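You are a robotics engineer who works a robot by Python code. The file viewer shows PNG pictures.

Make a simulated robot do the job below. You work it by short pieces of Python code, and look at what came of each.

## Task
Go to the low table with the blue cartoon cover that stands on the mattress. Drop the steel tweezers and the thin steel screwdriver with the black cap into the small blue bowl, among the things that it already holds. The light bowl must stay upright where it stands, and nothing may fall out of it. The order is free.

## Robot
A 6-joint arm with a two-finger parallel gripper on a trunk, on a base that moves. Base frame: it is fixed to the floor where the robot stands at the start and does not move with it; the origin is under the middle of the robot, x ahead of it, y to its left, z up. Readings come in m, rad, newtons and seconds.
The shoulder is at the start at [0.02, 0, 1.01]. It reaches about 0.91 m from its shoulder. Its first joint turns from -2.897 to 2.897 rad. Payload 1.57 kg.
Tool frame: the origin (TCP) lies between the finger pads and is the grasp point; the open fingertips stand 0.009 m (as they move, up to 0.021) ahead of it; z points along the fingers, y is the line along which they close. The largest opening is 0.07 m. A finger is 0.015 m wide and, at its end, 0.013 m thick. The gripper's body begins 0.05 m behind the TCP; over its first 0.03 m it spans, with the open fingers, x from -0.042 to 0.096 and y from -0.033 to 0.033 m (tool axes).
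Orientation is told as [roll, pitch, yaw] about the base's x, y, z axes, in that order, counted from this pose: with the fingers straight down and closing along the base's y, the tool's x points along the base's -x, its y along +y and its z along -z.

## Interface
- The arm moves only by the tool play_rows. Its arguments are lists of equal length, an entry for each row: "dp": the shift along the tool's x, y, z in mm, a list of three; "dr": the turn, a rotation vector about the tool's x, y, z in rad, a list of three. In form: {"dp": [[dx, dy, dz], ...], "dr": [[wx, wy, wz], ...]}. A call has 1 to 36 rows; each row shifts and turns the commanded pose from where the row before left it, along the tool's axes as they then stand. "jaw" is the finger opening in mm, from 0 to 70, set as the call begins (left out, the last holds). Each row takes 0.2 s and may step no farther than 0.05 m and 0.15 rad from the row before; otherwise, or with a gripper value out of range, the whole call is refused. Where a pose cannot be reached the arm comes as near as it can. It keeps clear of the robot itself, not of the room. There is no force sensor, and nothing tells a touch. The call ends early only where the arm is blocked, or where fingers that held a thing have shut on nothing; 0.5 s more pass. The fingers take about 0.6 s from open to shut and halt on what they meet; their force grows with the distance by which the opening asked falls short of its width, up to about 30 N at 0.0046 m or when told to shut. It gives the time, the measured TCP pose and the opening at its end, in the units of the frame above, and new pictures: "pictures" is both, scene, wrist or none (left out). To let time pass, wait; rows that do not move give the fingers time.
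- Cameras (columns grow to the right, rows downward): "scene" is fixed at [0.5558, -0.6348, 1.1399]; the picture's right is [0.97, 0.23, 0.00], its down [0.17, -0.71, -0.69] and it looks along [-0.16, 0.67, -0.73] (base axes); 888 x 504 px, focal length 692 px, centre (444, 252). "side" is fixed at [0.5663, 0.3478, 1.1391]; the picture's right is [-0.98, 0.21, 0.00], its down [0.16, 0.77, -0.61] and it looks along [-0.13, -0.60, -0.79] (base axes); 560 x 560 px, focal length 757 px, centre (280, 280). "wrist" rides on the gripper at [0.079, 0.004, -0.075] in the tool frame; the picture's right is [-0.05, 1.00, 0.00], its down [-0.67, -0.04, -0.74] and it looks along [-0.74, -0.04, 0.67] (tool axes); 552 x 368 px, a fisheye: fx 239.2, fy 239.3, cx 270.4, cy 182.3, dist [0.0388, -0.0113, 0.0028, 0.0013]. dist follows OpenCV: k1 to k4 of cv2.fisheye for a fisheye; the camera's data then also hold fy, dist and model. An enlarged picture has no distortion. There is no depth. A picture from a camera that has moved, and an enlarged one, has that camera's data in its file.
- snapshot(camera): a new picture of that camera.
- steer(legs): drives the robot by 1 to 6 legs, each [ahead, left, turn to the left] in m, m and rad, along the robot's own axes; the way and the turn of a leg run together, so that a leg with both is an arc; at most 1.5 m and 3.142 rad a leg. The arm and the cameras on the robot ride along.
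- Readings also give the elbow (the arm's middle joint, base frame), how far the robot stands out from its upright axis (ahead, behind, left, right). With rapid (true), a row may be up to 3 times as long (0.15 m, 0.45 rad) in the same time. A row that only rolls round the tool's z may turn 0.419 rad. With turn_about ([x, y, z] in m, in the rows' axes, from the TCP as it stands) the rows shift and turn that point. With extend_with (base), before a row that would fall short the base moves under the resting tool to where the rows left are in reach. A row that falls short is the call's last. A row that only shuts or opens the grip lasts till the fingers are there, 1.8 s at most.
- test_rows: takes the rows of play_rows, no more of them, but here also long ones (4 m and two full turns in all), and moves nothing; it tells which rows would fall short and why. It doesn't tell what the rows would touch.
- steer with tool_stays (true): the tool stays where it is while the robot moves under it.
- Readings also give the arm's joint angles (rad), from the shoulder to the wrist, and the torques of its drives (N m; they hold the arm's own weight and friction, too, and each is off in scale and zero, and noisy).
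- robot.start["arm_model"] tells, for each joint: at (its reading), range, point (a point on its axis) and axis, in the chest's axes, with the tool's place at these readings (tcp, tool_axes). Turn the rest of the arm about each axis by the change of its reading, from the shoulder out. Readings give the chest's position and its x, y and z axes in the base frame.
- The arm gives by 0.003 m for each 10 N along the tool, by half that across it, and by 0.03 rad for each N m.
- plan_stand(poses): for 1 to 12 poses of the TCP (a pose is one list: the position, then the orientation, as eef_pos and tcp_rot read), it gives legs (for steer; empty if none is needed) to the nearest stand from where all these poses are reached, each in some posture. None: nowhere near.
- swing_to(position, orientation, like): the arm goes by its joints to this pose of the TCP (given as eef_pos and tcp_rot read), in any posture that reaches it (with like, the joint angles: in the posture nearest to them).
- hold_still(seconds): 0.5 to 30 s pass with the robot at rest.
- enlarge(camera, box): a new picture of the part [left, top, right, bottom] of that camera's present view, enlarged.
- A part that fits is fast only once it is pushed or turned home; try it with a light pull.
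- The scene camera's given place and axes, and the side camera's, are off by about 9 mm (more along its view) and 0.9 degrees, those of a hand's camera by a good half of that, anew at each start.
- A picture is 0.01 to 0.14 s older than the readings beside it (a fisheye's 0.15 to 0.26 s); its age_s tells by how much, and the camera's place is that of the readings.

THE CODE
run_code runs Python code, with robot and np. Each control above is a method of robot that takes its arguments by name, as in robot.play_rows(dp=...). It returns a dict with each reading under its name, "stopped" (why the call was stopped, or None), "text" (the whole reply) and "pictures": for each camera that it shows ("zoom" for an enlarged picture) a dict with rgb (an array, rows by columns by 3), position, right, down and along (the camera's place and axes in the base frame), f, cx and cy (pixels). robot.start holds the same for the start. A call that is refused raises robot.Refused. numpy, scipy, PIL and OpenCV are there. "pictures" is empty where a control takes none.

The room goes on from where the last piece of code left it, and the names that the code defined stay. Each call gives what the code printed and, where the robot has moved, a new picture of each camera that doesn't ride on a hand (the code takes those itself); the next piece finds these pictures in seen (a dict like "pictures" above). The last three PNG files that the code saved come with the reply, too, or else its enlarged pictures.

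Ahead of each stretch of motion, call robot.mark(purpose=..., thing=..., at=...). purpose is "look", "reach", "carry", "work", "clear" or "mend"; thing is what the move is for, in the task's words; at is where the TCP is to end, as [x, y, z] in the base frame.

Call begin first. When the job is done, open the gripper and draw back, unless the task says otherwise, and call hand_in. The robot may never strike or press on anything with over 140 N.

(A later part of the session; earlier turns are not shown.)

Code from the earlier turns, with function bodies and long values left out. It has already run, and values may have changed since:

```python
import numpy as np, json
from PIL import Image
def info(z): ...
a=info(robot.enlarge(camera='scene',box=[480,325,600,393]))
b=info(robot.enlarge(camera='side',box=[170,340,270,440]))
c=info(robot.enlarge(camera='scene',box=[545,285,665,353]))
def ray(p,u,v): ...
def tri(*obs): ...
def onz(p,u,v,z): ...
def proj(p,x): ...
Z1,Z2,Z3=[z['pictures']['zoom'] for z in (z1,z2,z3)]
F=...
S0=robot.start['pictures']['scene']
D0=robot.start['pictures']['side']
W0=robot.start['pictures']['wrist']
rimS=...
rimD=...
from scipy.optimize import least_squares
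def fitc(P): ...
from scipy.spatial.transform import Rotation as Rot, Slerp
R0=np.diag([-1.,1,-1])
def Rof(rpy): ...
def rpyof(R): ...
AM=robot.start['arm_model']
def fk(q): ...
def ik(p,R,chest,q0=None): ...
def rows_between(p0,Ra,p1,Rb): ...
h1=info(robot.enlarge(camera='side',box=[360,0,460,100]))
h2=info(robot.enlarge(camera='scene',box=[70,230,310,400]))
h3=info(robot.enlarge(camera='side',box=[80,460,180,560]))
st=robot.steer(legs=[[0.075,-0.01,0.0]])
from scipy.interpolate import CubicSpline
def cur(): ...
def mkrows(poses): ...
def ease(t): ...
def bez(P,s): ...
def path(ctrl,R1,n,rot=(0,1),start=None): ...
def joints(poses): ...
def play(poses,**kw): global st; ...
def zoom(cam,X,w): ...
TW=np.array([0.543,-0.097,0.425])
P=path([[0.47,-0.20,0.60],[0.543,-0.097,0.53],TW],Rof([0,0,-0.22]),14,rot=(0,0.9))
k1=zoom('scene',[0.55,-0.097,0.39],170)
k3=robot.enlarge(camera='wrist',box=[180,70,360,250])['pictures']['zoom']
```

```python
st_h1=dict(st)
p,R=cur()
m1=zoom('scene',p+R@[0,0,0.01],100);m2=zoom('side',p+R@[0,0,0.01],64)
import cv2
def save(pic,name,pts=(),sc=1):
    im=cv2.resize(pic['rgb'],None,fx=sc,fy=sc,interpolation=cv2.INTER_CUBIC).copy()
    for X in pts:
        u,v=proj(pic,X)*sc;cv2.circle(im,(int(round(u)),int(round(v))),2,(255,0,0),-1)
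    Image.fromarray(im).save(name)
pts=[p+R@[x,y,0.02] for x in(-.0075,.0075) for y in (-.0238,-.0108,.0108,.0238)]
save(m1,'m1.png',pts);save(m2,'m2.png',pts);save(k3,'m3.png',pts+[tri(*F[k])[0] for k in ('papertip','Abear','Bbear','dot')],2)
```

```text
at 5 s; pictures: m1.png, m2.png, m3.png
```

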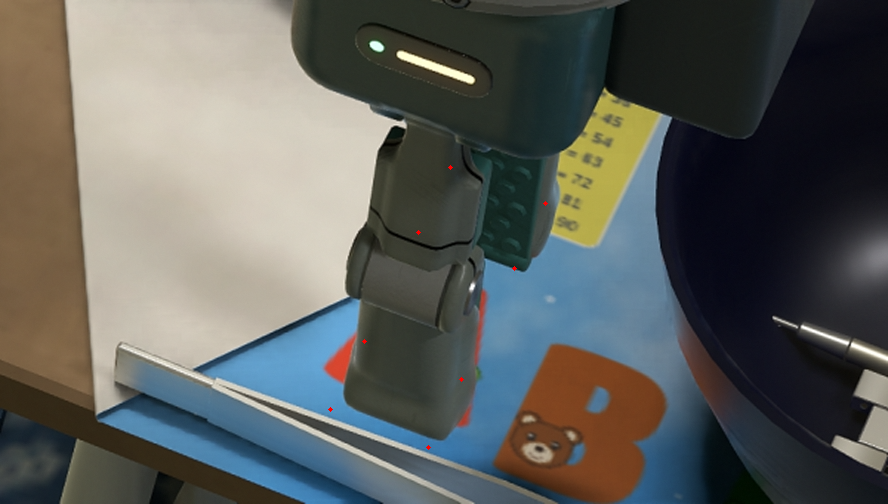

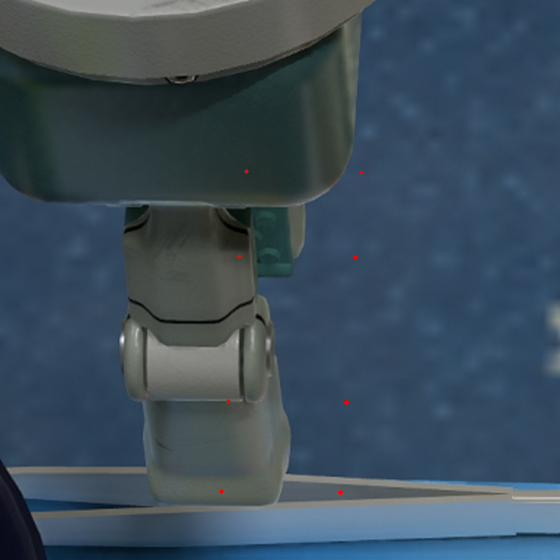

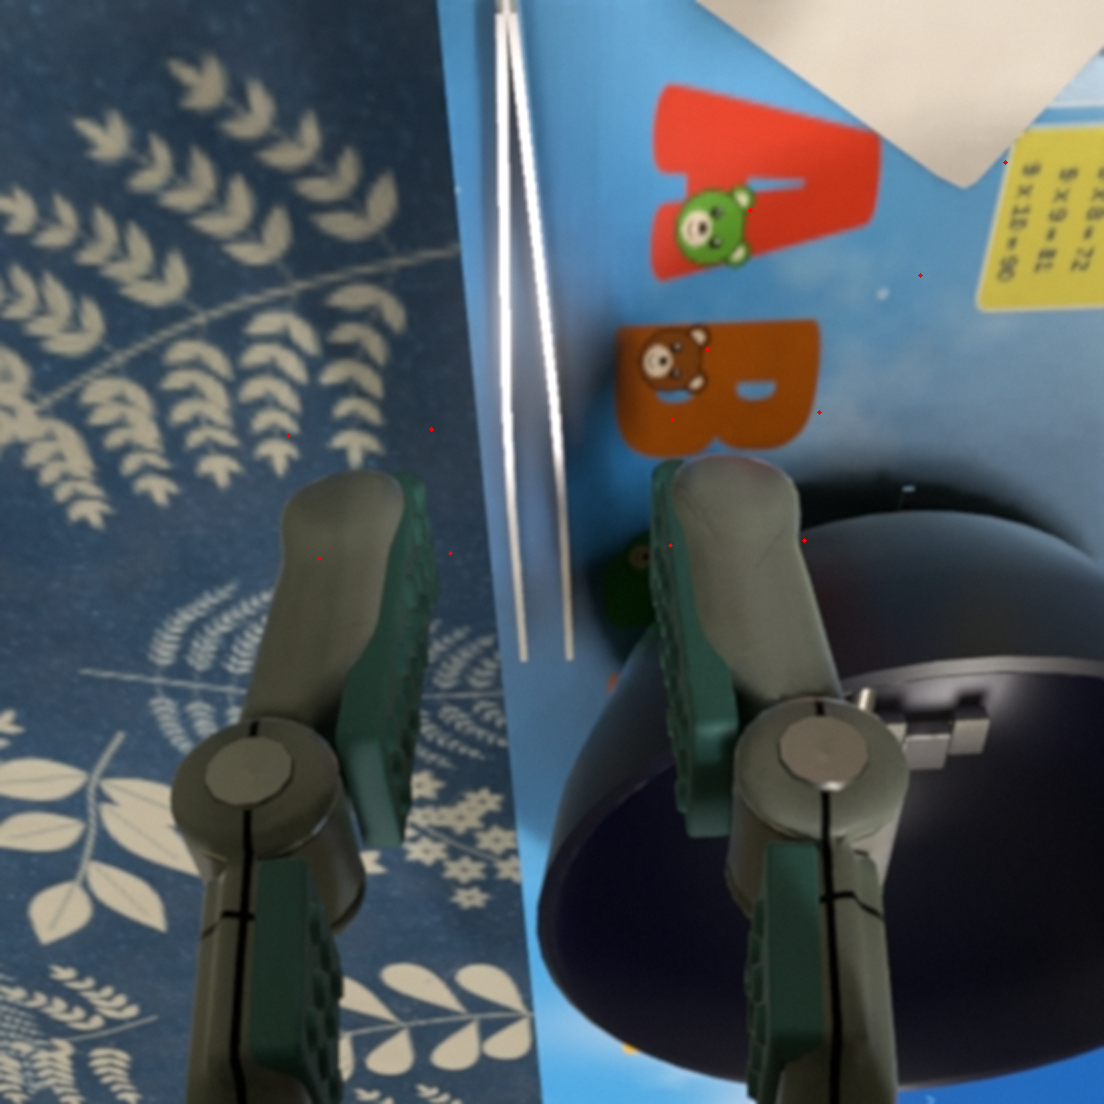

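```python
CAL={'scene':np.zeros(6),'side':np.zeros(6),'wrist':np.zeros(6)}
def fix(p,cam,x=None):
    x=CAL[cam] if x is None else x
    B=np.array([p['right'],p['down'],p['along']]).T
    B2=B@Rot.from_rotvec(x[3:]).as_matrix();q=dict(p)
    q['position']=p['position']+B@x[:3];q['right'],q['down'],q['along']=B2.T
    return q
TAB={'papertip':[('scene',a,410,94),('side',b,279,513),('wrist',k3,964/2,189/2)],
'Abear':[('scene',a,372,221),('side',b,267,379),('wrist',k3,698/2,228/2)],
'Bbear':[('scene',a,457,275),('side',b,180,357),('wrist',k3,660/2,361/2)],
'dot':[('scene',a,466,151),('side',b,210,480),('wrist',k3,882/2,294/2)],
'yel':[('scene',a,504,109),('side',b,190,534),('wrist',k3,977/2,311/2)],
'w1':[('scene',c,695,165),('side',h3,112,408)],'or1':[('scene',c,479,131),('side',h3,339,361)],'or2':[('scene',c,478,160),('side',h3,333,323)],
'Fbear':[('scene',Z1,624,470),('side',Z2,52,158)],'pc':[('scene',a,89,250),('side',b,493,260)]}
def tp(s,v): return np.array(s['eef_pos'])+Rof(s['tcp_rot'])@np.array(v)
s0=robot.start
def FING(L,w,r,zs,yo):
    g2=0.0108
    return [('scene',m1,524,271,tp(st_h1,[-w,g2,L])),('side',m2,292,276,tp(st_h1,[w,-g2,L])),
    ('side',h1,145,232,tp(s0,[-w,-.0348,.009])),('side',h1,216,224,tp(s0,[w,-.0348,.009])),
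    ('scene',m1,396,424,tp(st_h1,[0,-yo,L-.001])),('side',m2,216,505,tp(st_h1,[0,yo,L-.001])),
    ('wrist',k3,210,238.5,tp(st_h1,[w,-g2,L])),('wrist',k3,328.5,233,tp(st_h1,[w,g2,L])),
    ('scene',k1,436,35,tp(st_h1,[0,-r,zs])),('side',m2,181,77,tp(st_h1,[0,r,zs])),('scene',h2,451,223,tp(s0,[0,-r,zs]))]+EXTRA(L,w,r,zs,yo)
EXTRA=lambda *a_:[]
def BA():
    global PT,Htab,FP
    keys=list(TAB)
    def res(x,show=False):
        C={'scene':x[:6],'side':x[6:12],'wrist':x[12:18]};h=x[18];fp=x[19:24];out=[]
        for cam,sg in (('scene',1),('side',1),('wrist',.55)):
            out+=list(C[cam]/(sg*np.array([.005,.005,.008,.009,.009,.009])))
        out+=[(fp[0]-.02)/.002,(fp[1]-.007)/.001]
        def ob(nm,cam,p,u,v,X):
            q=fix(p,cam,C[cam]);e_=(proj(q,X)-[u,v])/q['f']*((X-q['position'])@q['along'])
            if show: print(nm,cam,e_*1000)
            return list(e_/0.0004)
        for i,k in enumerate(keys):
            X=np.r_[x[24+2*i:26+2*i],h]
            for cam,p,u,v in TAB[k]: out+=ob(k,cam,p,u,v,X)
        for cam,p,u,v,X in FING(*fp): out+=ob('f',cam,p,u,v,X)
        return np.array(out)
    x0=np.r_[np.zeros(18),.357,.02,.007,.035,-.085,.022,np.concatenate([onz(*TAB[k][0][1:],.357)[:2] for k in keys])]
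    s=least_squares(res,x0,x_scale=1e-3,loss='soft_l1',f_scale=2);x=s.x;res(x,True)
    sd=np.sqrt(np.diag(np.linalg.inv(s.jac.T@s.jac)))
    CAL.update(scene=x[:6],side=x[6:12],wrist=x[12:18]);Htab=x[18];FP=x[19:24]
    PT={k:np.r_[x[24+2*i:26+2*i],Htab] for i,k in enumerate(keys)}
    print(CAL,'h',Htab,sd[18],'fp',FP,sd[19:24]);print(PT)
BA()
A_,B_,K_=fix(a,'scene'),fix(b,'side'),fix(k3,'wrist')
print('back top',tri((A_,107,188),(B_,490,266)))
print('fork',tri((A_,187,219),(B_,412,265),(K_,253.5,7)))
print('tip in',tri((A_,704,428),(K_,284.5,330)),'tip out',tri((A_,690,459),(K_,262,330.5)))
for z in (0.40,0.405,0.41,0.415):
    print(z,fitc(np.array([onz(fix(Z1,'scene'),*q,z) for q in rimS])),fitc(np.array([onz(fix(Z2,'side'),*q,z) for q in rimD])))
```

```text
papertip scene [-0.0062  0.1912]
papertip side [-0.3213  0.103 ]
papertip wrist [ 0.0114 -0.416 ]
Abear scene [-0.0223  0.2266]
Abear side [-0.0042 -0.2321]
Abear wrist [ 0.412  -0.0522]
Bbear scene [-0.0712  0.1293]
Bbear side [-0.1094  0.0012]
Bbear wrist [ 0.1086 -0.0997]
dot scene [ 0.0188 -0.2133]
dot side [ 0.0601 -0.2368]
dot wrist [0.0571 0.1348]
yel scene [-0.0194 -0.2064]
yel side [ 0.148  -0.0036]
yel wrist [-0.1167  0.2481]
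w1 scene [ 0.0073 -0.0278]
w1 side [-0.0017 -0.0218]
or1 scene [ 0.1228 -0.1722]
or1 side [ 0.0648 -0.1485]
or2 scene [ 0.1736 -0.2114]
or2 side [ 0.1006 -0.1878]
Fbear scene [-0.007   0.4783]
Fbear side [0.1426 0.4494]
pc scene [-0.374  -0.0546]
pc side [-0.3664  0.0952]
f scene [ 0.2417 -0.0961]
f side [0.1898 0.3802]
f side [0.306  0.0249]
f side [-0.0417 -0.1019]
f scene [ 0.2401 -0.0562]
f side [0.5792 0.1747]
f wrist [0.0155 0.016 ]
f wrist [-0.4933  0.1303]
f scene [-0.8341  0.1121]
f side [-1.5112 -0.2365]
f scene [ 0.2626 -0.0205]
{'scene': array([-0.0023,  0.0033,  0.0065,  0.0081,  0.0041,  0.0169]), 'side': array([-0.0093, -0.0006,  0.0153,  0.0028,  0.0188,  0.0024]), 'wrist': array([ 0.0011, -0.0003, -0.0072,  0.0013,  0.003 ,  0.0021])} h 0.36350060834139625 0.0020856556836797197 fp [ 0.016   0.0073  0.024  -0.0824  0.0226] [0.0018 0.0002 0.0022 0.0023 0.0005]
{'papertip': array([ 0.5449, -0.0473,  0.3635]), 'Abear': array([ 0.5418, -0.0773,  0.3635]), 'Bbear': array([ 0.5582, -0.0857,  0.3635]), 'dot': array([ 0.5566, -0.0576,  0.3635]), 'yel': array([ 0.5623, -0.0466,  0.3635]), 'w1': array([0.6822, 0.0374, 0.3635]), 'or1': array([0.6412, 0.0375, 0.3635]), 'or2': array([0.6415, 0.0302, 0.3635]), 'Fbear': array([ 0.692 , -0.1165,  0.3635]), 'pc': array([ 0.4922, -0.0941,  0.3635])}
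back top (array([ 0.494 , -0.0872,  0.3737]), [array([-0.0002,  0.    ,  0.    ]), array([ 0.0002, -0.    , -0.    ])])
fork (array([ 0.5093, -0.0909,  0.3736]), [array([-0.0001, -0.    , -0.    ]), array([ 0.0001, -0.0001,  0.    ]), array([-0.    ,  0.0001, -0.    ])])
tip in (array([ 0.6046, -0.1108,  0.3671]), [array([0.0002, 0.0002, 0.0002]), array([-0.0002, -0.0002, -0.0002])]) tip out (array([ 0.6028, -0.1176,  0.3671]), [array([0.0003, 0.0003, 0.0002]), array([-0.0003, -0.0003, -0.0002])])
0.4 (array([ 0.6213, -0.0574]), np.float64(0.051478042937242244), np.float64(0.0006885447554633952)) (array([ 0.6216, -0.0745]), np.float64(0.05211530230859557), np.float64(0.0006146991247323087))
0.405 (array([ 0.6208, -0.0613]), np.float64(0.051126857758928085), np.float64(0.0006838474767998773)) (array([ 0.6212, -0.0717]), np.float64(0.051757045899068425), np.float64(0.0006104734963350574))
0.41 (array([ 0.6204, -0.0652]), np.float64(0.050775672580609436), np.float64(0.0006791501981363845)) (array([ 0.6209, -0.0689]), np.float64(0.05139878948954213), np.float64(0.0006062478679378178))
0.415 (array([ 0.6199, -0.0692]), np.float64(0.05042448740228693), np.float64(0.0006744529194728877)) (array([ 0.6206, -0.0661]), np.float64(0.051040533080014425), np.float64(0.0006020222395405749))
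at 5 s; pictures: none, as the robot has not moved
```

```python
def fray(p,u,v):
    K=np.array([[p['f'],0,p['cx']],[0,p['fy'],p['cy']],[0,0,1]])
    x,y=cv2.fisheye.undistortPoints(np.array([[[u,v]]],float),K,np.array(p['dist']))[0,0]
    dd=p['along']+x*p['right']+y*p['down'];return p['position'],dd/np.linalg.norm(dd)
def intool(s,o,dd,x):
    R=Rof(s['tcp_rot']);o=R.T@(o-np.array(s['eef_pos']));dd=R.T@dd;return o+dd*(x-o[0])/dd[0]
for uv in ((393,321),(682,304)): print(intool(s0,*fray(fix(W0,'wrist'),uv[0]/2,uv[1]/2),0.0073))
cmd=(TW.copy(),Rof([0,0,-0.22]))
G=np.array([0.5387,-0.0982,0.3835]);RG=Rof([0,0,-0.241])
P=path([G+[0,0,0.025],G],RG,6,rot=(0,0.7),start=cmd)
play(P);cmd=P[-1]
p,R=cur()
n1=zoom('scene',p+R@[0,0,0.01],130);n2=zoom('side',p+R@[0,0,0.01],90)
n3=robot.enlarge(camera='wrist',box=[200,100,340,240])['pictures']['zoom']
```

```text
[ 0.0073 -0.0361  0.0039]
[0.0073 0.0353 0.0055]
time: 6.6
eef_pos: [0.5375, -0.0985, 0.3848]
tcp_rot: [-0.001, 0.002, -0.244]
finger_gap: 0.0216
joint angles: [0.195, 1.703, 0.0, 1.267, -0.007, 0.171, 0.054]
joint torques: [0.03, -29.39, 0.73, -2.23, -0.05, -0.12, 0.14]
elbow: [0.4414, -0.0799, 0.9234]
joints allow a turn about the tool's z of: [2.967, -2.967]
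robot x, y, heading: [0.0752, -0.0122, -0.001]
stands out: [0.513, 0.356, 0.316, 0.321]
chest position: [0.0766, -0.01, 1.0087]
chest axes: [[1.0, 0.0, -0.0016], [0.0, 1.0, -0.0002], [0.0016, 0.0002, 1.0]] None
at 7 s; pictures: scene, side, 042_zoom.png, 043_zoom.png, 044_zoom.png
```

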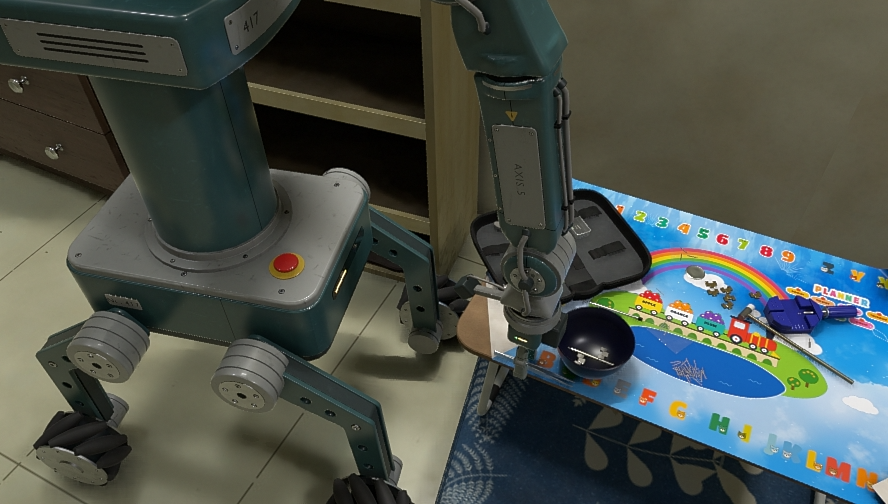

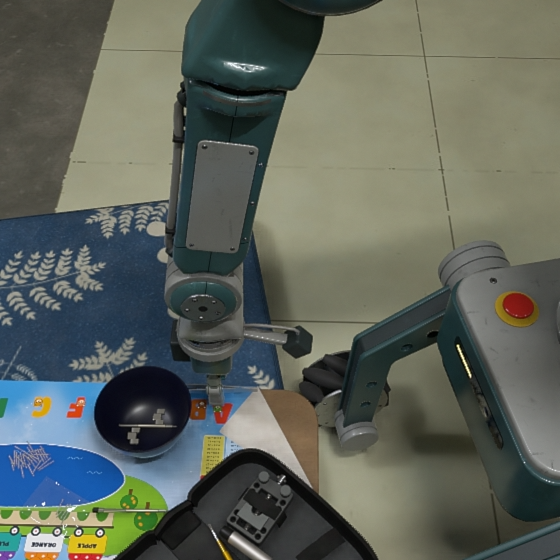

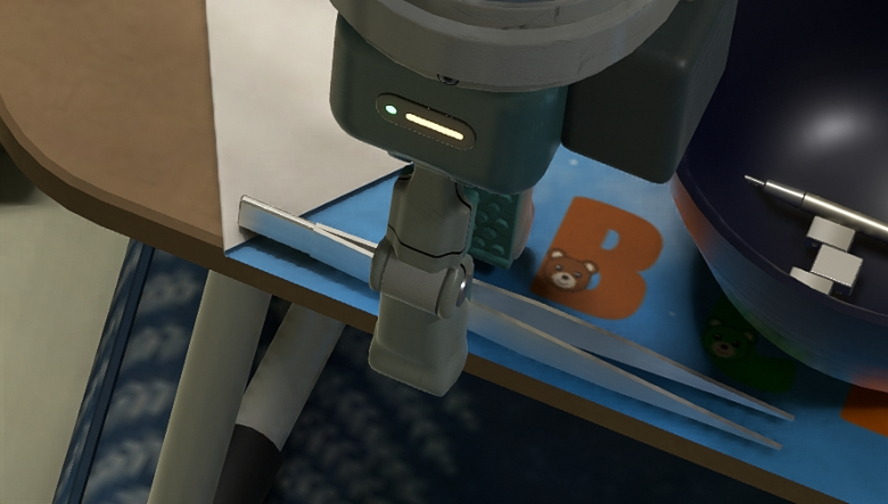

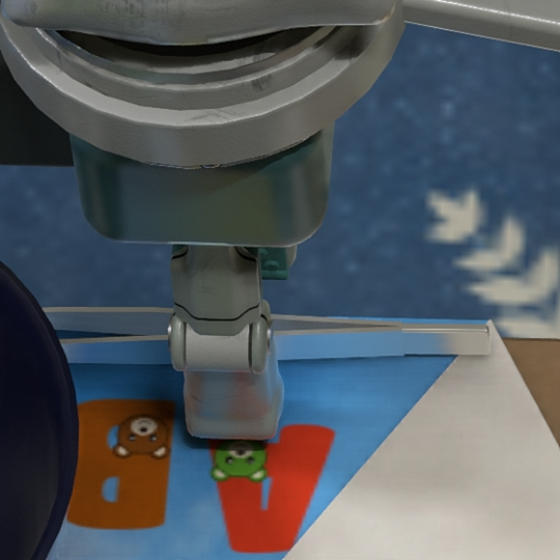

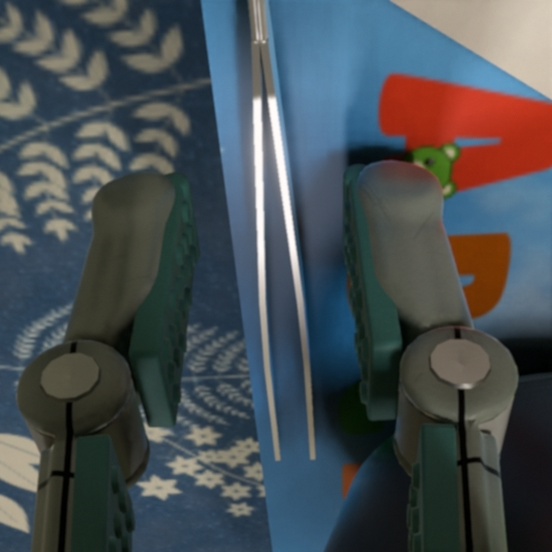

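```python
st_g1=dict(st)
TAB['edot']=[('scene',a,284,329),('wrist',k3,229,94.5),('wrist',n3,223,150)]
TAB['Acorner']=[('scene',a,279,209),('side',b,352,357),('wrist',k3,332,42.5),('wrist',n3,388,74)]
FREE={'fork':[('scene',a,187,219),('side',b,412,265),('wrist',k3,253.5,7),('wrist',n3,260,42)],
'tipin':[('scene',a,704,429),('wrist',k3,284.5,330),('wrist',n3,312,459)],'tipout':[('scene',a,690,460),('wrist',k3,262,330.5),('wrist',n3,278,460)]}
def FING(L,w,L70,dz,yo):
    g2=0.0108
    return [('scene',m1,524,271,tp(st_h1,[-w,g2,L])),('side',m2,292,276,tp(st_h1,[w,-g2,L])),
    ('side',h1,145,232,tp(s0,[-w,-.0348,L70])),('side',h1,216,224,tp(s0,[w,-.0348,L70])),
    ('scene',m1,396,424,tp(st_h1,[0,-yo,L-.001])),('side',m2,216,505,tp(st_h1,[0,yo,L-.001])),
    ('wrist',k3,210,238.5,tp(st_h1,[w,-g2,L])),('wrist',k3,328.5,233,tp(st_h1,[w,g2,L])),
    ('scene',n1,507,268,tp(st_g1,[-w,g2,L])),('side',n2,287,279,tp(st_g1,[w,-g2,L])),
    ('scene',n1,407,384,tp(st_g1,[0,-yo,L-.001])),('side',n2,232,439,tp(st_g1,[0,yo,L-.001])),
    ('wrist',n3,186,176,tp(st_g1,[w,-g2,L])),('wrist',n3,349,168,tp(st_g1,[w,g2,L]))]+EXTRA(L,w,L70,dz,yo)
def BA(show=True):
    global PT,Htab,FP
    keys=list(TAB);fk_=list(FREE);n=24+2*len(keys)
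    def res(x,show=False):
        C={'scene':x[:6],'side':x[6:12],'wrist':x[12:18]};h=x[18];fp=x[19:24];out=[]
        for cam,sg in (('scene',1),('side',1),('wrist',.55)):
            out+=list(C[cam]/(sg*np.array([.005,.005,.008,.009,.009,.009])))
        out+=[(fp[0]-.0203)/.001,(fp[1]-.007)/.001,(fp[0]-fp[2]-.0113)/.0005,fp[3]/.001]
        def ob(nm,cam,p,u,v,X):
            q=fix(p,cam,C[cam]);e_=(proj(q,X)-[u,v])/q['f']*((X-q['position'])@q['along'])
            if show: print(nm,cam,(e_*1000).round(1),end='; ')
            return list(e_/0.0004)
        for i,k in enumerate(keys):
            X=np.r_[x[24+2*i:26+2*i],h]
            for cam,p,u,v in TAB[k]: out+=ob(k,cam,p,u,v,X)
        for i,k in enumerate(fk_):
            for cam,p,u,v in FREE[k]: out+=ob(k,cam,p,u,v,x[n+3*i:n+3*i+3])
        for cam,p,u,v,X in FING(*fp): out+=ob('f',cam,p,u,v,X)
        return np.array(out)
    x0=np.r_[np.zeros(18),.357,.02,.007,.009,0,.022,np.concatenate([onz(*TAB[k][0][1:],.357)[:2] for k in keys]),np.concatenate([onz(*FREE[k][0][1:],.36) for k in fk_])]
    s=least_squares(res,x0,x_scale=1e-3,loss='soft_l1',f_scale=2);x=s.x;res(x,show)
    Cv=np.linalg.inv(s.jac.T@s.jac);sd=np.sqrt(np.diag(Cv))
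    CAL.update(scene=x[:6],side=x[6:12],wrist=x[12:18]);Htab=x[18];FP=x[19:24]
    PT={k:np.r_[x[24+2*i:26+2*i],Htab] for i,k in enumerate(keys)};PT.update({k:x[n+3*i:n+3*i+3] for i,k in enumerate(fk_)})
    print('\n',CAL,'h',Htab,sd[18],'fp',FP,sd[19:24],'touch z',Htab+FP[0],np.sqrt(Cv[18,18]+Cv[19,19]+2*Cv[18,19]));print(PT)
BA()
```

```text
papertip scene [0.1 0.3]; papertip side [-0.3  0.1]; papertip wrist [ 0.  -0.6]; Abear scene [0.  0.2]; Abear side [ 0.1 -0.3]; Abear wrist [0.5 0. ]; Bbear scene [-0.1  0.2]; Bbear side [ 0.  -0.1]; Bbear wrist [0.2 0. ]; dot scene [ 0.1 -0.1]; dot side [ 0.1 -0.3]; dot wrist [0.1 0.1]; yel scene [ 0.1 -0.1]; yel side [ 0.1 -0.1]; yel wrist [-0.   0.1]; w1 scene [-0.2  0. ]; w1 side [-0.2  0. ]; or1 scene [-0.1 -0.1]; or1 side [-0.1 -0.1]; or2 scene [ 0.  -0.2]; or2 side [-0.  -0.1]; Fbear scene [-0.1  0.5]; Fbear side [0.1 0.5]; pc scene [-0.1 -0.1]; pc side [-0.2  0. ]; edot scene [ 0.  -0.4]; edot wrist [0.1 0.2]; edot wrist [-0.4 -0.1]; Acorner scene [-0.3  0.1]; Acorner side [-0.1  0.2]; Acorner wrist [0.  0.1]; Acorner wrist [-0.1 -0.1]; fork scene [ 0.1 -0. ]; fork side [-0.  -0.1]; fork wrist [0.2 0.1]; fork wrist [-0.1 -0.2]; tipin scene [ 0.1 -0. ]; tipin wrist [ 0.1 -0.3]; tipin wrist [-0.1  0.3]; tipout scene [ 0.2 -0.1]; tipout wrist [ 0.1 -0.3]; tipout wrist [-0.2  0.2]; f scene [0.1 0.1]; f side [0.2 0.2]; f side [0.1 0. ]; f side [-0.1 -0.1]; f scene [-0.1  0.2]; f side [0.2 0.2]; f wrist [0.4 0.3]; f wrist [-0.4  0.4]; f scene [ 0.2 -0. ]; f side [0. 0.]; f scene [ 0.  -0.4]; f side [ 0.1 -0.1]; f wrist [ 0.2 -0.2]; f wrist [-0.7 -0.1]; 
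 {'scene': array([ 0.0011,  0.0029, -0.0045,  0.0061, -0.002 ,  0.0129]), 'side': array([ 0.0005, -0.0001,  0.0098,  0.0016,  0.0077, -0.0007]), 'wrist': array([ 0.0002, -0.0031, -0.0057,  0.004 ,  0.0076,  0.0061])} h 0.3585790316890923 0.0010478060673808748 fp [0.0201 0.0073 0.0089 0.     0.0233] [0.001  0.0002 0.0011 0.001  0.0003] touch z 0.3787121035229163 0.00037819158067390224
{'papertip': array([ 0.5447, -0.0465,  0.3586]), 'Abear': array([ 0.5417, -0.0769,  0.3586]), 'Bbear': array([ 0.5584, -0.0854,  0.3586]), 'dot': array([ 0.5566, -0.0569,  0.3586]), 'yel': array([ 0.5623, -0.0458,  0.3586]), 'w1': array([0.6831, 0.0401, 0.3586]), 'or1': array([0.6416, 0.04  , 0.3586]), 'or2': array([0.6419, 0.0326, 0.3586]), 'Fbear': array([ 0.6944, -0.1158,  0.3586]), 'pc': array([ 0.4916, -0.0942,  0.3586]), 'edot': array([ 0.5293, -0.1032,  0.3586]), 'Acorner': array([ 0.5242, -0.0778,  0.3586]), 'fork': array([ 0.5089, -0.0908,  0.3689]), 'tipin': array([ 0.6056, -0.1105,  0.3616]), 'tipout': array([ 0.6039, -0.1174,  0.3615])}
at 7 s; pictures: none, as the robot has not moved
```

```python
P=path([cmd[0]+[0,0,-0.003]],cmd[1],2,start=cmd);play(P);cmd=P[-1]
st=robot.play_rows(dp=[[0,0,0]],dr=[[0,0,0]],jaw=0);print(st['text'])
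p,R=cur();st_g2=dict(st)
o1=zoom('scene',p+R@[0,0,0.01],130);o2=zoom('side',p+R@[0,0,0.01],90)
o3=robot.enlarge(camera='wrist',box=[180,60,360,240])['pictures']['zoom']
```

```text
time: 7.4
eef_pos: [0.5383, -0.0985, 0.3817]
tcp_rot: [-0.001, 0.002, -0.244]
finger_gap: 0.0216
joint angles: [0.195, 1.714, 0.0, 1.253, -0.007, 0.173, 0.052]
joint torques: [-0.04, -29.44, 0.65, -2.17, -0.01, 0.09, 0.12]
elbow: [0.4401, -0.0776, 0.921]
joints allow a turn about the tool's z of: [2.967, -2.967]
robot x, y, heading: [0.0752, -0.0122, -0.001]
stands out: [0.513, 0.356, 0.316, 0.321]
chest position: [0.0766, -0.01, 1.0087]
chest axes: [[1.0, 0.0, -0.0016], [0.0, 1.0, -0.0002], [0.0016, 0.0002, 1.0]] None
time: 8.1
eef_pos: [0.5383, -0.0986, 0.3821]
tcp_rot: [-0.001, 0.002, -0.244]
finger_gap: 0.0037
joint angles: [0.195, 1.714, 0.0, 1.255, -0.01, 0.175, 0.058]
joint torques: [0.05, -29.02, 0.62, -2.12, -0.07, -0.03, 0.13]
elbow: [0.4401, -0.0776, 0.921]
joints allow a turn about the tool's z of: [2.967, -2.967]
robot x, y, heading: [0.0752, -0.0122, -0.001]
stands out: [0.513, 0.356, 0.316, 0.321]
chest position: [0.0765, -0.01, 1.0087]
chest axes: [[1.0, 0.0, -0.0016], [0.0, 1.0, -0.0002], [0.0016, 0.0002, 1.0]]
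at 8 s; pictures: scene, side, 049_zoom.png, 050_zoom.png, 051_zoom.png
```

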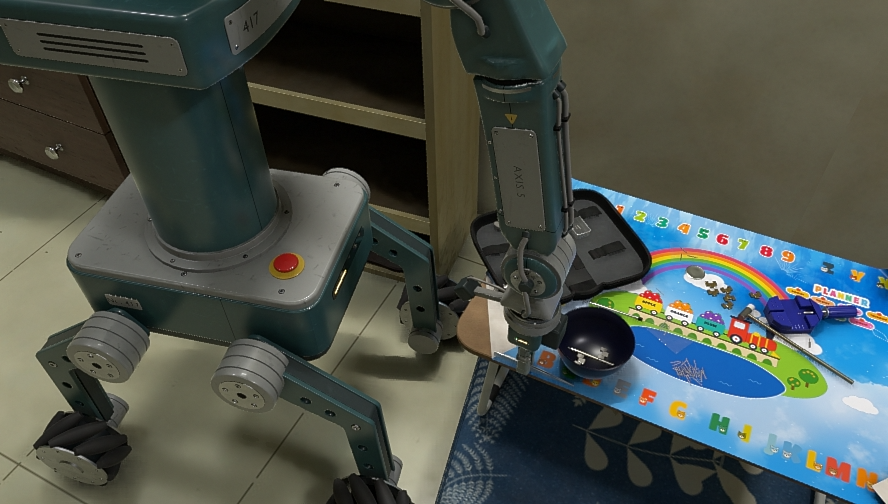

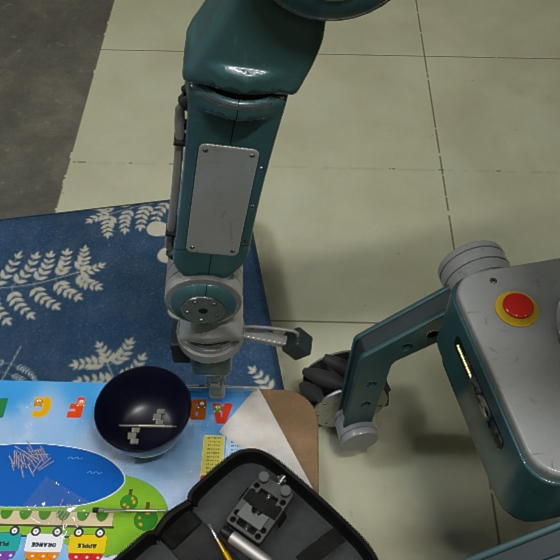

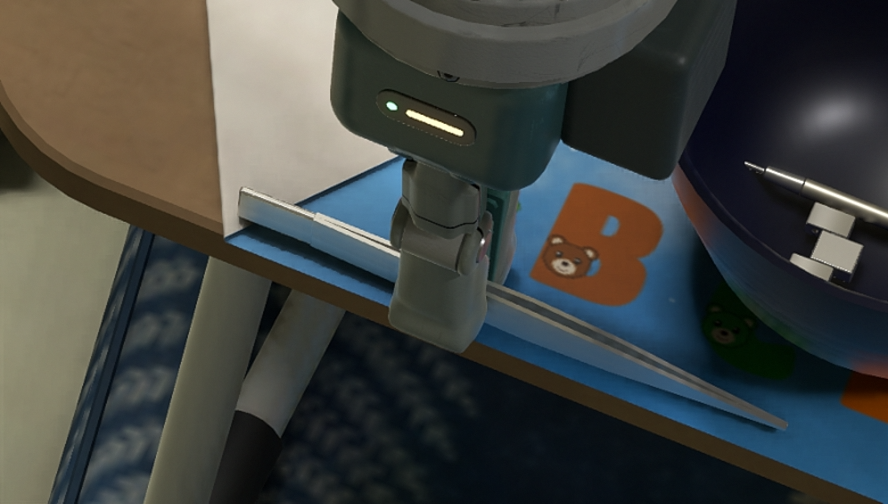

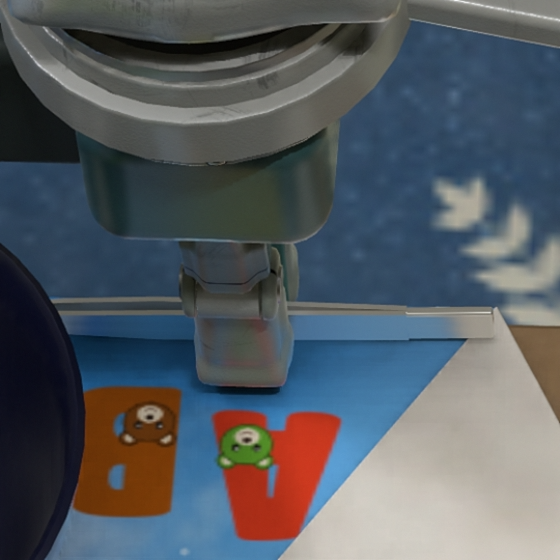

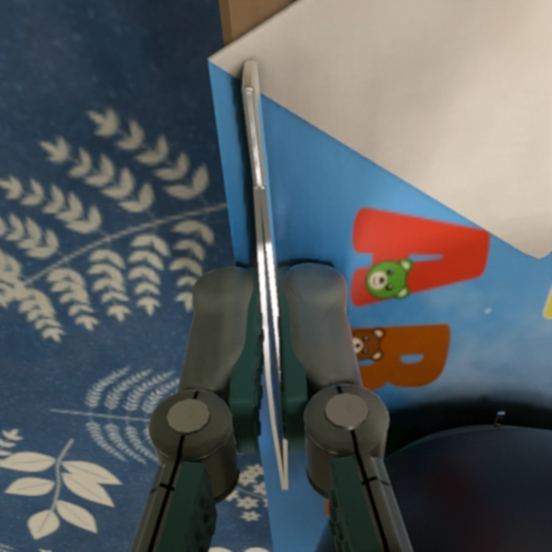

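```python
Z1f,Z2f,K3=fix(Z1,'scene'),fix(Z2,'side'),fix(k3,'wrist')
def rr(x):
    return np.r_[[np.linalg.norm(onz(Z1f,*q,x[2])[:2]-x[:2])-x[3] for q in rimS],[np.linalg.norm(onz(Z2f,*q,x[2])[:2]-x[:2])-x[3] for q in rimD]]
s=least_squares(rr,[.62,-.067,.41,.05]);BW=s.x;print('bowl',BW,np.std(s.fun))
print('pin',tri((fix(a,'scene'),652,167),(fix(b,'side'),37,483))[0]-BW[:3],tri((Z1f,523,351),(Z2f,151,216))[0]-BW[:3])
print('links',tri((Z1f,414,336),(Z2f,247,195))[0]-BW[:3],tri((Z1f,494,315),(Z2f,183,243))[0]-BW[:3],tri((Z1f,490,300),(Z2f,189,257))[0]-BW[:3])
p,R=cur()
O1,O2,O3=fix(o1,'scene'),fix(o2,'side'),fix(o3,'wrist')
print('back top in tool',R.T@(tri((O1,241,187),(O2,493,310))[0]-p),'tip',R.T@(tri((O1,786,427),(O3,285,489))[0]-p))
pts=[]
for ph in np.radians([0,20,35,50,60]):
    for t in np.linspace(0,2*np.pi,60): pts.append(BW[:3]+BW[3]*np.array([np.cos(ph)*np.cos(t),np.cos(ph)*np.sin(t),-np.sin(ph)]))
save(Z1f,'b1.png',pts);save(Z2f,'b2.png',pts,2);save(K3,'b3.png',pts,2)
```

```text
bowl [ 0.6213 -0.0662  0.4086  0.0516] 0.0007479217216423736
pin [-0.0308  0.0072 -0.0422] [ 0.0312 -0.0076 -0.042 ]
links [-0.0113 -0.0093 -0.0425] [ 0.0188  0.0079 -0.0426] [ 0.0168  0.015  -0.0426]
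back top in tool [ 0.0461 -0.0007  0.0135] tip [-0.0688  0.0001  0.0201]
at 8 s; pictures: b1.png, b2.png, b3.png
```

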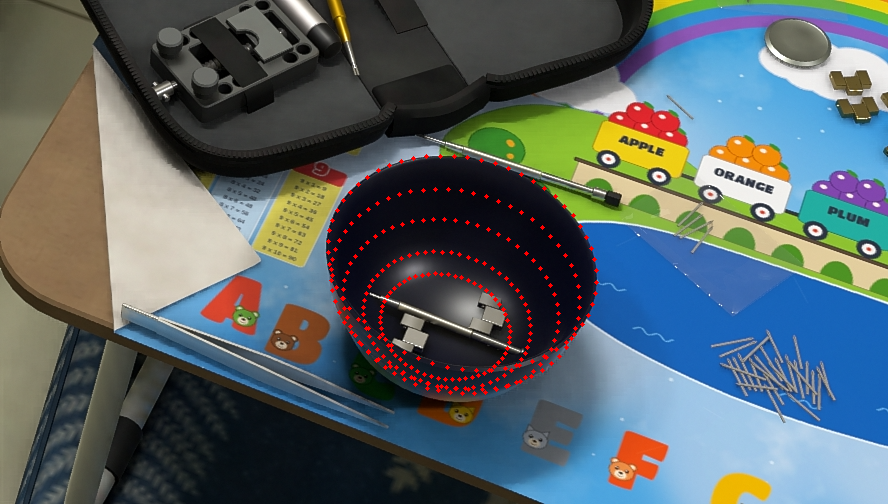

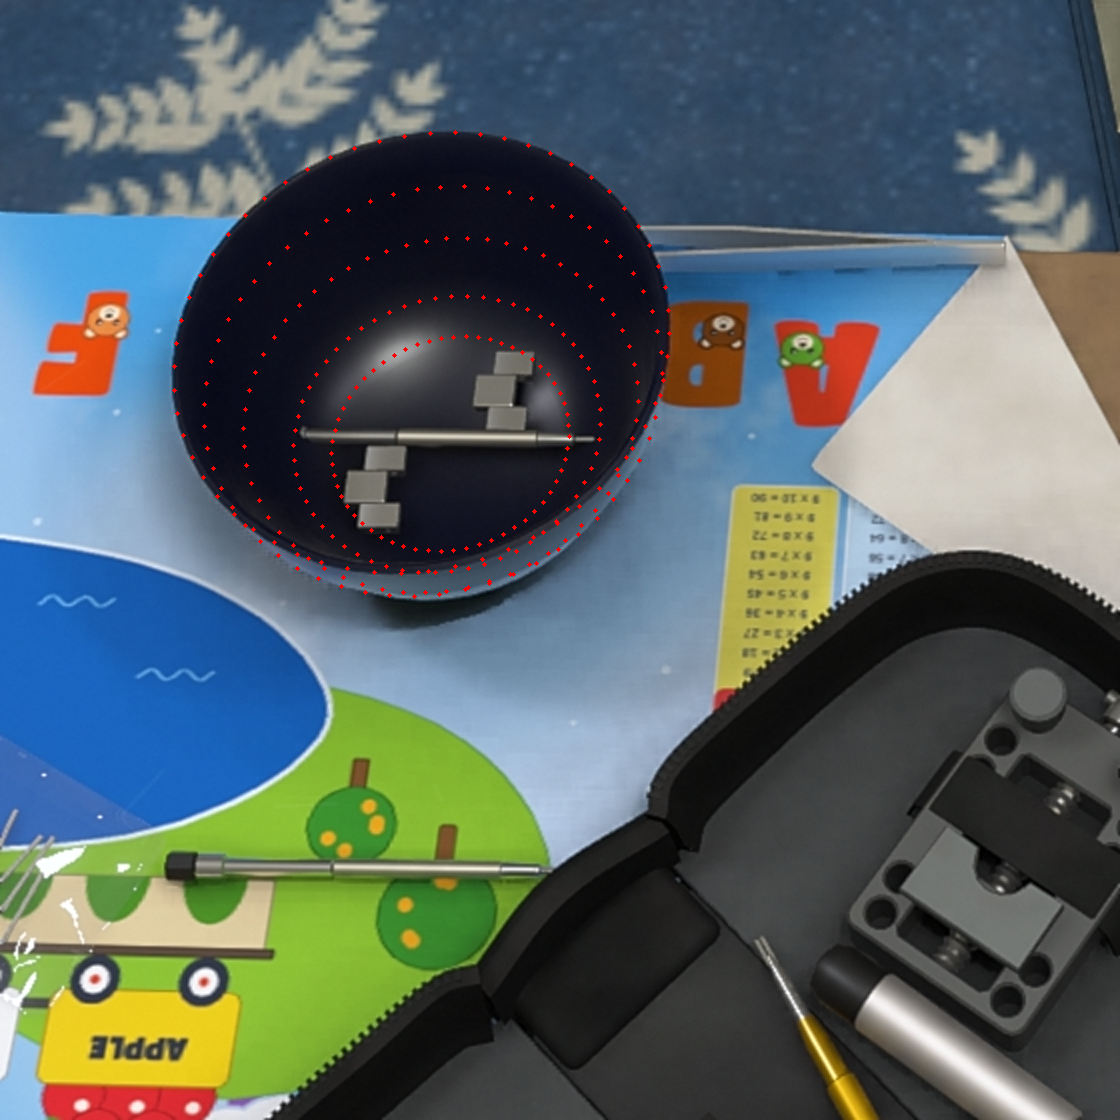

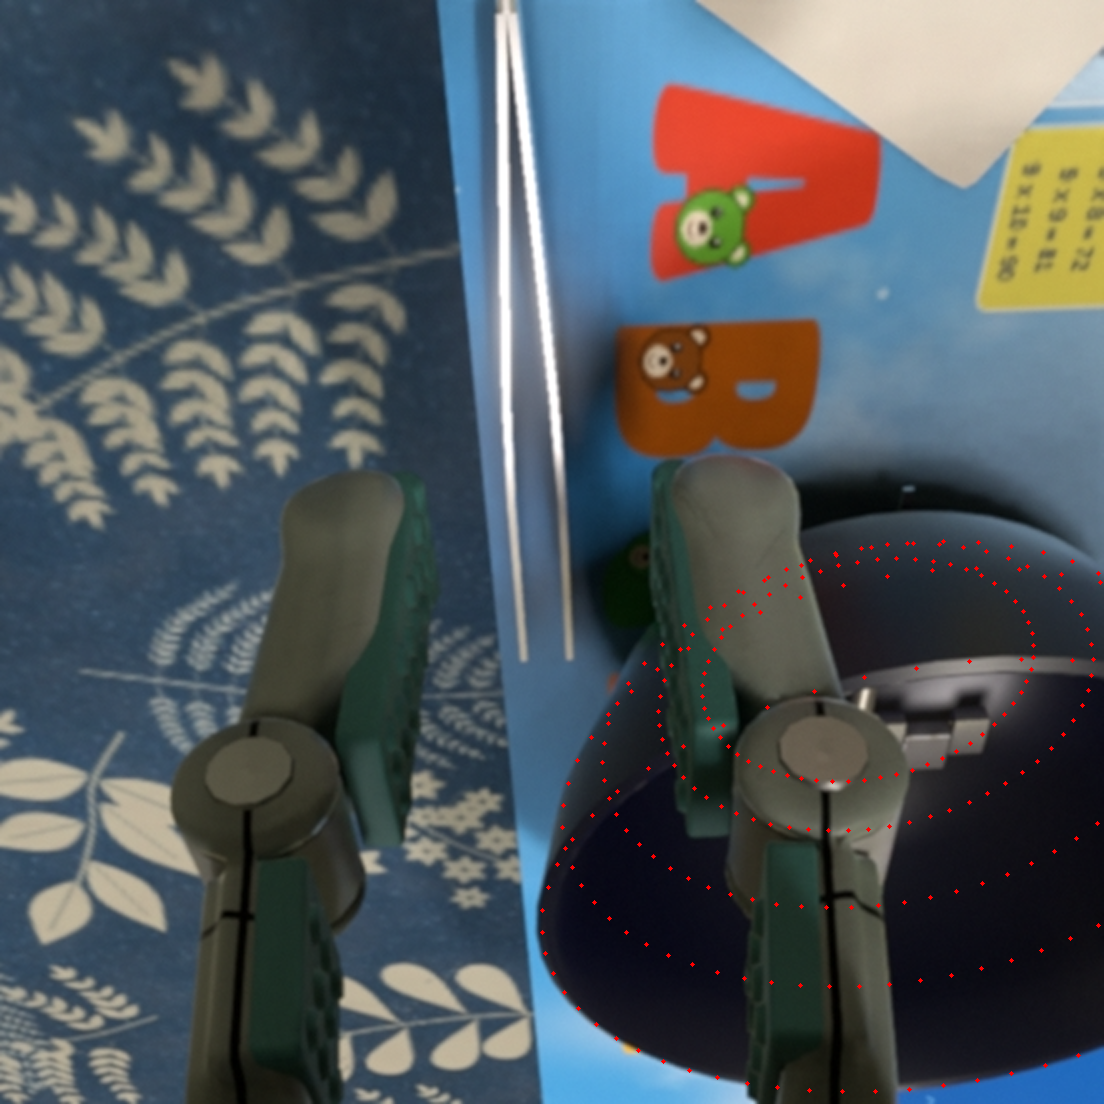

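```python
from scipy.interpolate import PchipInterpolator
prof=np.array([[0,-.0485],[.022,-.0485],[.033,-.0445],[.038,-.038],[.043,-.03],[.048,-.017],[.0505,0]])
pf=np.concatenate([np.linspace(u,v,15) for u,v in zip(prof[:-1],prof[1:])])
def bowl_clear(X):
    X=np.atleast_2d(X)-BW[:3];q=np.c_[np.linalg.norm(X[:,:2],axis=1),X[:,2]]
    return np.linalg.norm(q[:,None]-pf[None],axis=2).min()-0.001
def fingers(g): return np.array([[x,y,z] for x in(-.0085,.0085) for y in(-g/2-.014,0,g/2+.014) for z in np.linspace(-.05,.021,12)]+[[x,y,-.05] for x in np.linspace(-.045,.096,15) for y in(-.033,0,.033)])
twp=np.array([[x,0,z] for x in np.linspace(-.069,.046,40) for z in(.0135,.023)])
def spl(W,T,n):
    W=np.array(W);cs=CubicSpline(T,W[:,:3],bc_type='natural');ro=PchipInterpolator(T,W[:,3:])
    return [(cs(ease(i/n)),Rof(ro(ease(i/n)))) for i in range(n+1)]
psi=1.0;rp=[0,-0.46,psi];RF=Rof(rp)
Bc=BW[:3]+[-0.031*np.cos(psi),-0.031*np.sin(psi),-0.0385];PF=Bc-RF@[0.046,0,0.0225];print(PF,bowl_clear(PF+twp@RF.T))
W=[np.r_[cmd[0],rpyof(cmd[1])],[0.536,-0.110,0.415,0,0,-0.241],[0.545,-0.112,0.455,0,0,-0.15],[0.592,-0.088,0.478,0,-0.15,0.65],np.r_[PF+[0,0,0.03],rp]]
P=spl(W,[0,.2,.4,.7,1],20)
q=np.array(st['joint angles'])
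for p,R in P:
    q,er=ik(p,R,np.array(st['chest position']),q);print(p,q.round(2),round(bowl_clear(p+twp@R.T),4),round(bowl_clear(p+fingers(.004)@R.T),4))
dp,dr=mkrows(P);print(np.linalg.norm(dr,axis=1).max(),robot.test_rows(dp=dp,dr=dr)['text'])
```

```text
[ 0.6214 -0.0661  0.4107] 0.0007507999449606019
[ 0.5387 -0.0982  0.3805] [0.2  1.72 0.   1.24 0.   0.17 0.04] 0.0118 0.0209
[ 0.5385 -0.0987  0.3817] [0.2  1.72 0.   1.25 0.   0.17 0.04] 0.0116 0.0218
[ 0.5381 -0.1001  0.385 ] [0.2  1.71 0.   1.26 0.   0.17 0.03] 0.0111 0.0224
[ 0.5374 -0.1022  0.3903] [0.21 1.69 0.   1.28 0.   0.17 0.03] 0.0109 0.0237
[ 0.5367 -0.1049  0.3976] [0.21 1.67 0.   1.31 0.   0.16 0.02] 0.0109 0.0253
[ 0.5361 -0.1079  0.4068] [0.22 1.65 0.   1.34 0.   0.16 0.02] 0.0115 0.027
[ 0.5361 -0.1107  0.4182] [0.23 1.61 0.   1.38 0.   0.15 0.01] 0.0124 0.0279
[ 0.5373 -0.1126  0.4317] [ 0.23  1.57  0.    1.42  0.    0.15 -0.01] 0.0123 0.0278
[ 0.5408 -0.113   0.4461] [ 0.23  1.54  0.    1.45  0.    0.16 -0.05] 0.0167 0.0297
[ 0.5479 -0.111   0.4592] [ 0.22  1.5   0.    1.46  0.    0.17 -0.1 ] 0.0269 0.0343
[ 0.5586 -0.1063  0.4696] [ 0.21  1.48  0.    1.47  0.04  0.17 -0.3 ] 0.0377 0.0402
[ 0.5712 -0.0999  0.4762] [ 0.2   1.47  0.    1.47  0.22  0.15 -0.71] 0.0442 0.0463
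[ 0.5838 -0.0929  0.4788] [ 0.2   1.47  0.    1.46  0.52  0.15 -1.25] 0.0452 0.0474
[ 0.5946 -0.0864  0.4772] [ 0.2   1.48  0.    1.43  0.77  0.18 -1.63] 0.0409 0.0463
[ 0.6028 -0.081   0.4721] [ 0.21  1.5   0.    1.39  0.96  0.22 -1.93] 0.0322 0.0437
[ 0.6088 -0.0765  0.4651] [ 0.22  1.53  0.    1.35  1.1   0.27 -2.15] 0.0211 0.0407
[ 0.6134 -0.0729  0.4576] [ 0.23  1.57  0.    1.31  1.18  0.33 -2.3 ] 0.012 0.0383
[ 0.6168 -0.07    0.4508] [ 0.24  1.6   0.    1.27  1.23  0.38 -2.39] 0.0104 0.0366
[ 0.6193 -0.0679  0.4454] [ 0.25  1.63  0.    1.23  1.26  0.42 -2.44] 0.0119 0.0346
[ 0.6209 -0.0665  0.4419] [ 0.26  1.64  0.    1.21  1.27  0.45 -2.47] 0.0135 0.0319
[ 0.6214 -0.0661  0.4407] [ 0.26  1.65  0.    1.2   1.28  0.46 -2.48] 0.0143 0.031
0.2507332826196937 every row is in reach
at 8 s; pictures: scene, side
```

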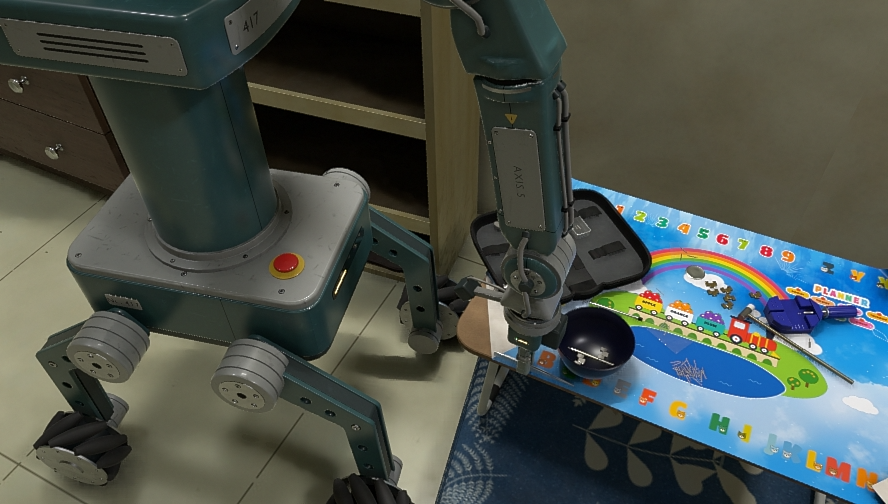

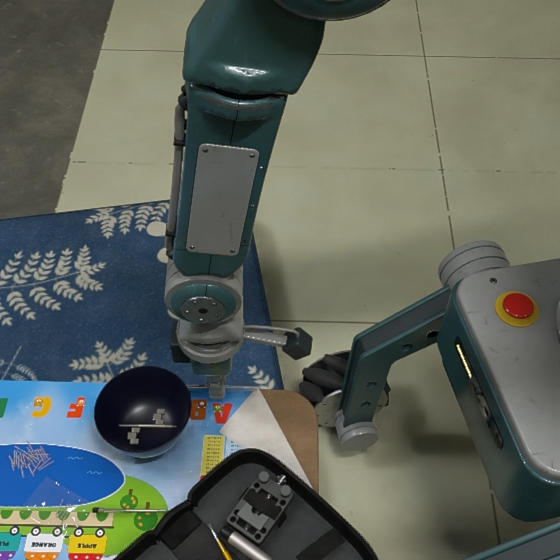

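```python
def spl(W,T,vs=0.022,ws=0.13,ramp=2.5):
    W=np.array(W);cs=CubicSpline(T,W[:,:3],bc_type='natural');ro=PchipInterpolator(T,W[:,3:])
    t=np.linspace(0,1,400);pp=cs(t);rr_=Rot.from_euler('xyz',ro(t))
    ds=((np.linalg.norm(np.diff(pp,axis=0),axis=1)/vs)**3+((rr_[:-1].inv()*rr_[1:]).magnitude()/ws)**3)**(1/3)
    S=np.r_[0,np.cumsum(ds)];n=2
    while True:
        i=np.arange(n)+.5;v=np.minimum(1,np.minimum(i,n-i)/ramp)
        if v.sum()>=S[-1]: break
        n+=1
    tt=np.interp(np.r_[0,np.cumsum(v)]/v.sum()*S[-1],S,t)
    return [(cs(x),Rof(ro(x))) for x in tt]
W=[np.r_[cmd[0],rpyof(cmd[1])],[0.536,-0.110,0.415,0,0,-0.241],[0.545,-0.112,0.455,0,0,-0.15],[0.598,-0.084,0.478,0,-0.15,0.65],np.r_[PF+[0,0,0.03],rp]]
P=spl(W,[0,.2,.4,.7,1])
print(len(P),min(bowl_clear(p+twp@R.T) for p,R in P))
robot.mark(purpose='carry',thing='steel tweezers',at=PF.tolist())
play(P);cmd=P[-1]
p,R=cur();st_c1=dict(st)
q1=zoom('scene',BW[:3],170);q2=zoom('side',BW[:3],150)
q3=robot.enlarge(camera='wrist',box=[160,40,380,260])['pictures']['zoom']
```

```text
18 0.010824449340998975
time: 11.9
eef_pos: [0.6215, -0.0664, 0.4425]
tcp_rot: [0.002, -0.461, 1.001]
finger_gap: 0.0037
joint angles: [0.26, 1.637, 0.0, 1.218, 1.292, 0.457, -2.491]
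joint torques: [0.61, -31.76, 0.44, -2.82, 0.1, 0.58, 0.11]
elbow: [0.4389, -0.1047, 0.9471]
joints allow a turn about the tool's z of: [5.411, -0.524]
robot x, y, heading: [0.0752, -0.0122, -0.001]
stands out: [0.568, 0.356, 0.316, 0.321]
chest position: [0.0767, -0.0102, 1.0087]
chest axes: [[1.0, 0.0, -0.0017], [0.0, 1.0, -0.0001], [0.0017, 0.0001, 1.0]] None
at 12 s; pictures: scene, side, 057_zoom.png, 058_zoom.png, 059_zoom.png
```

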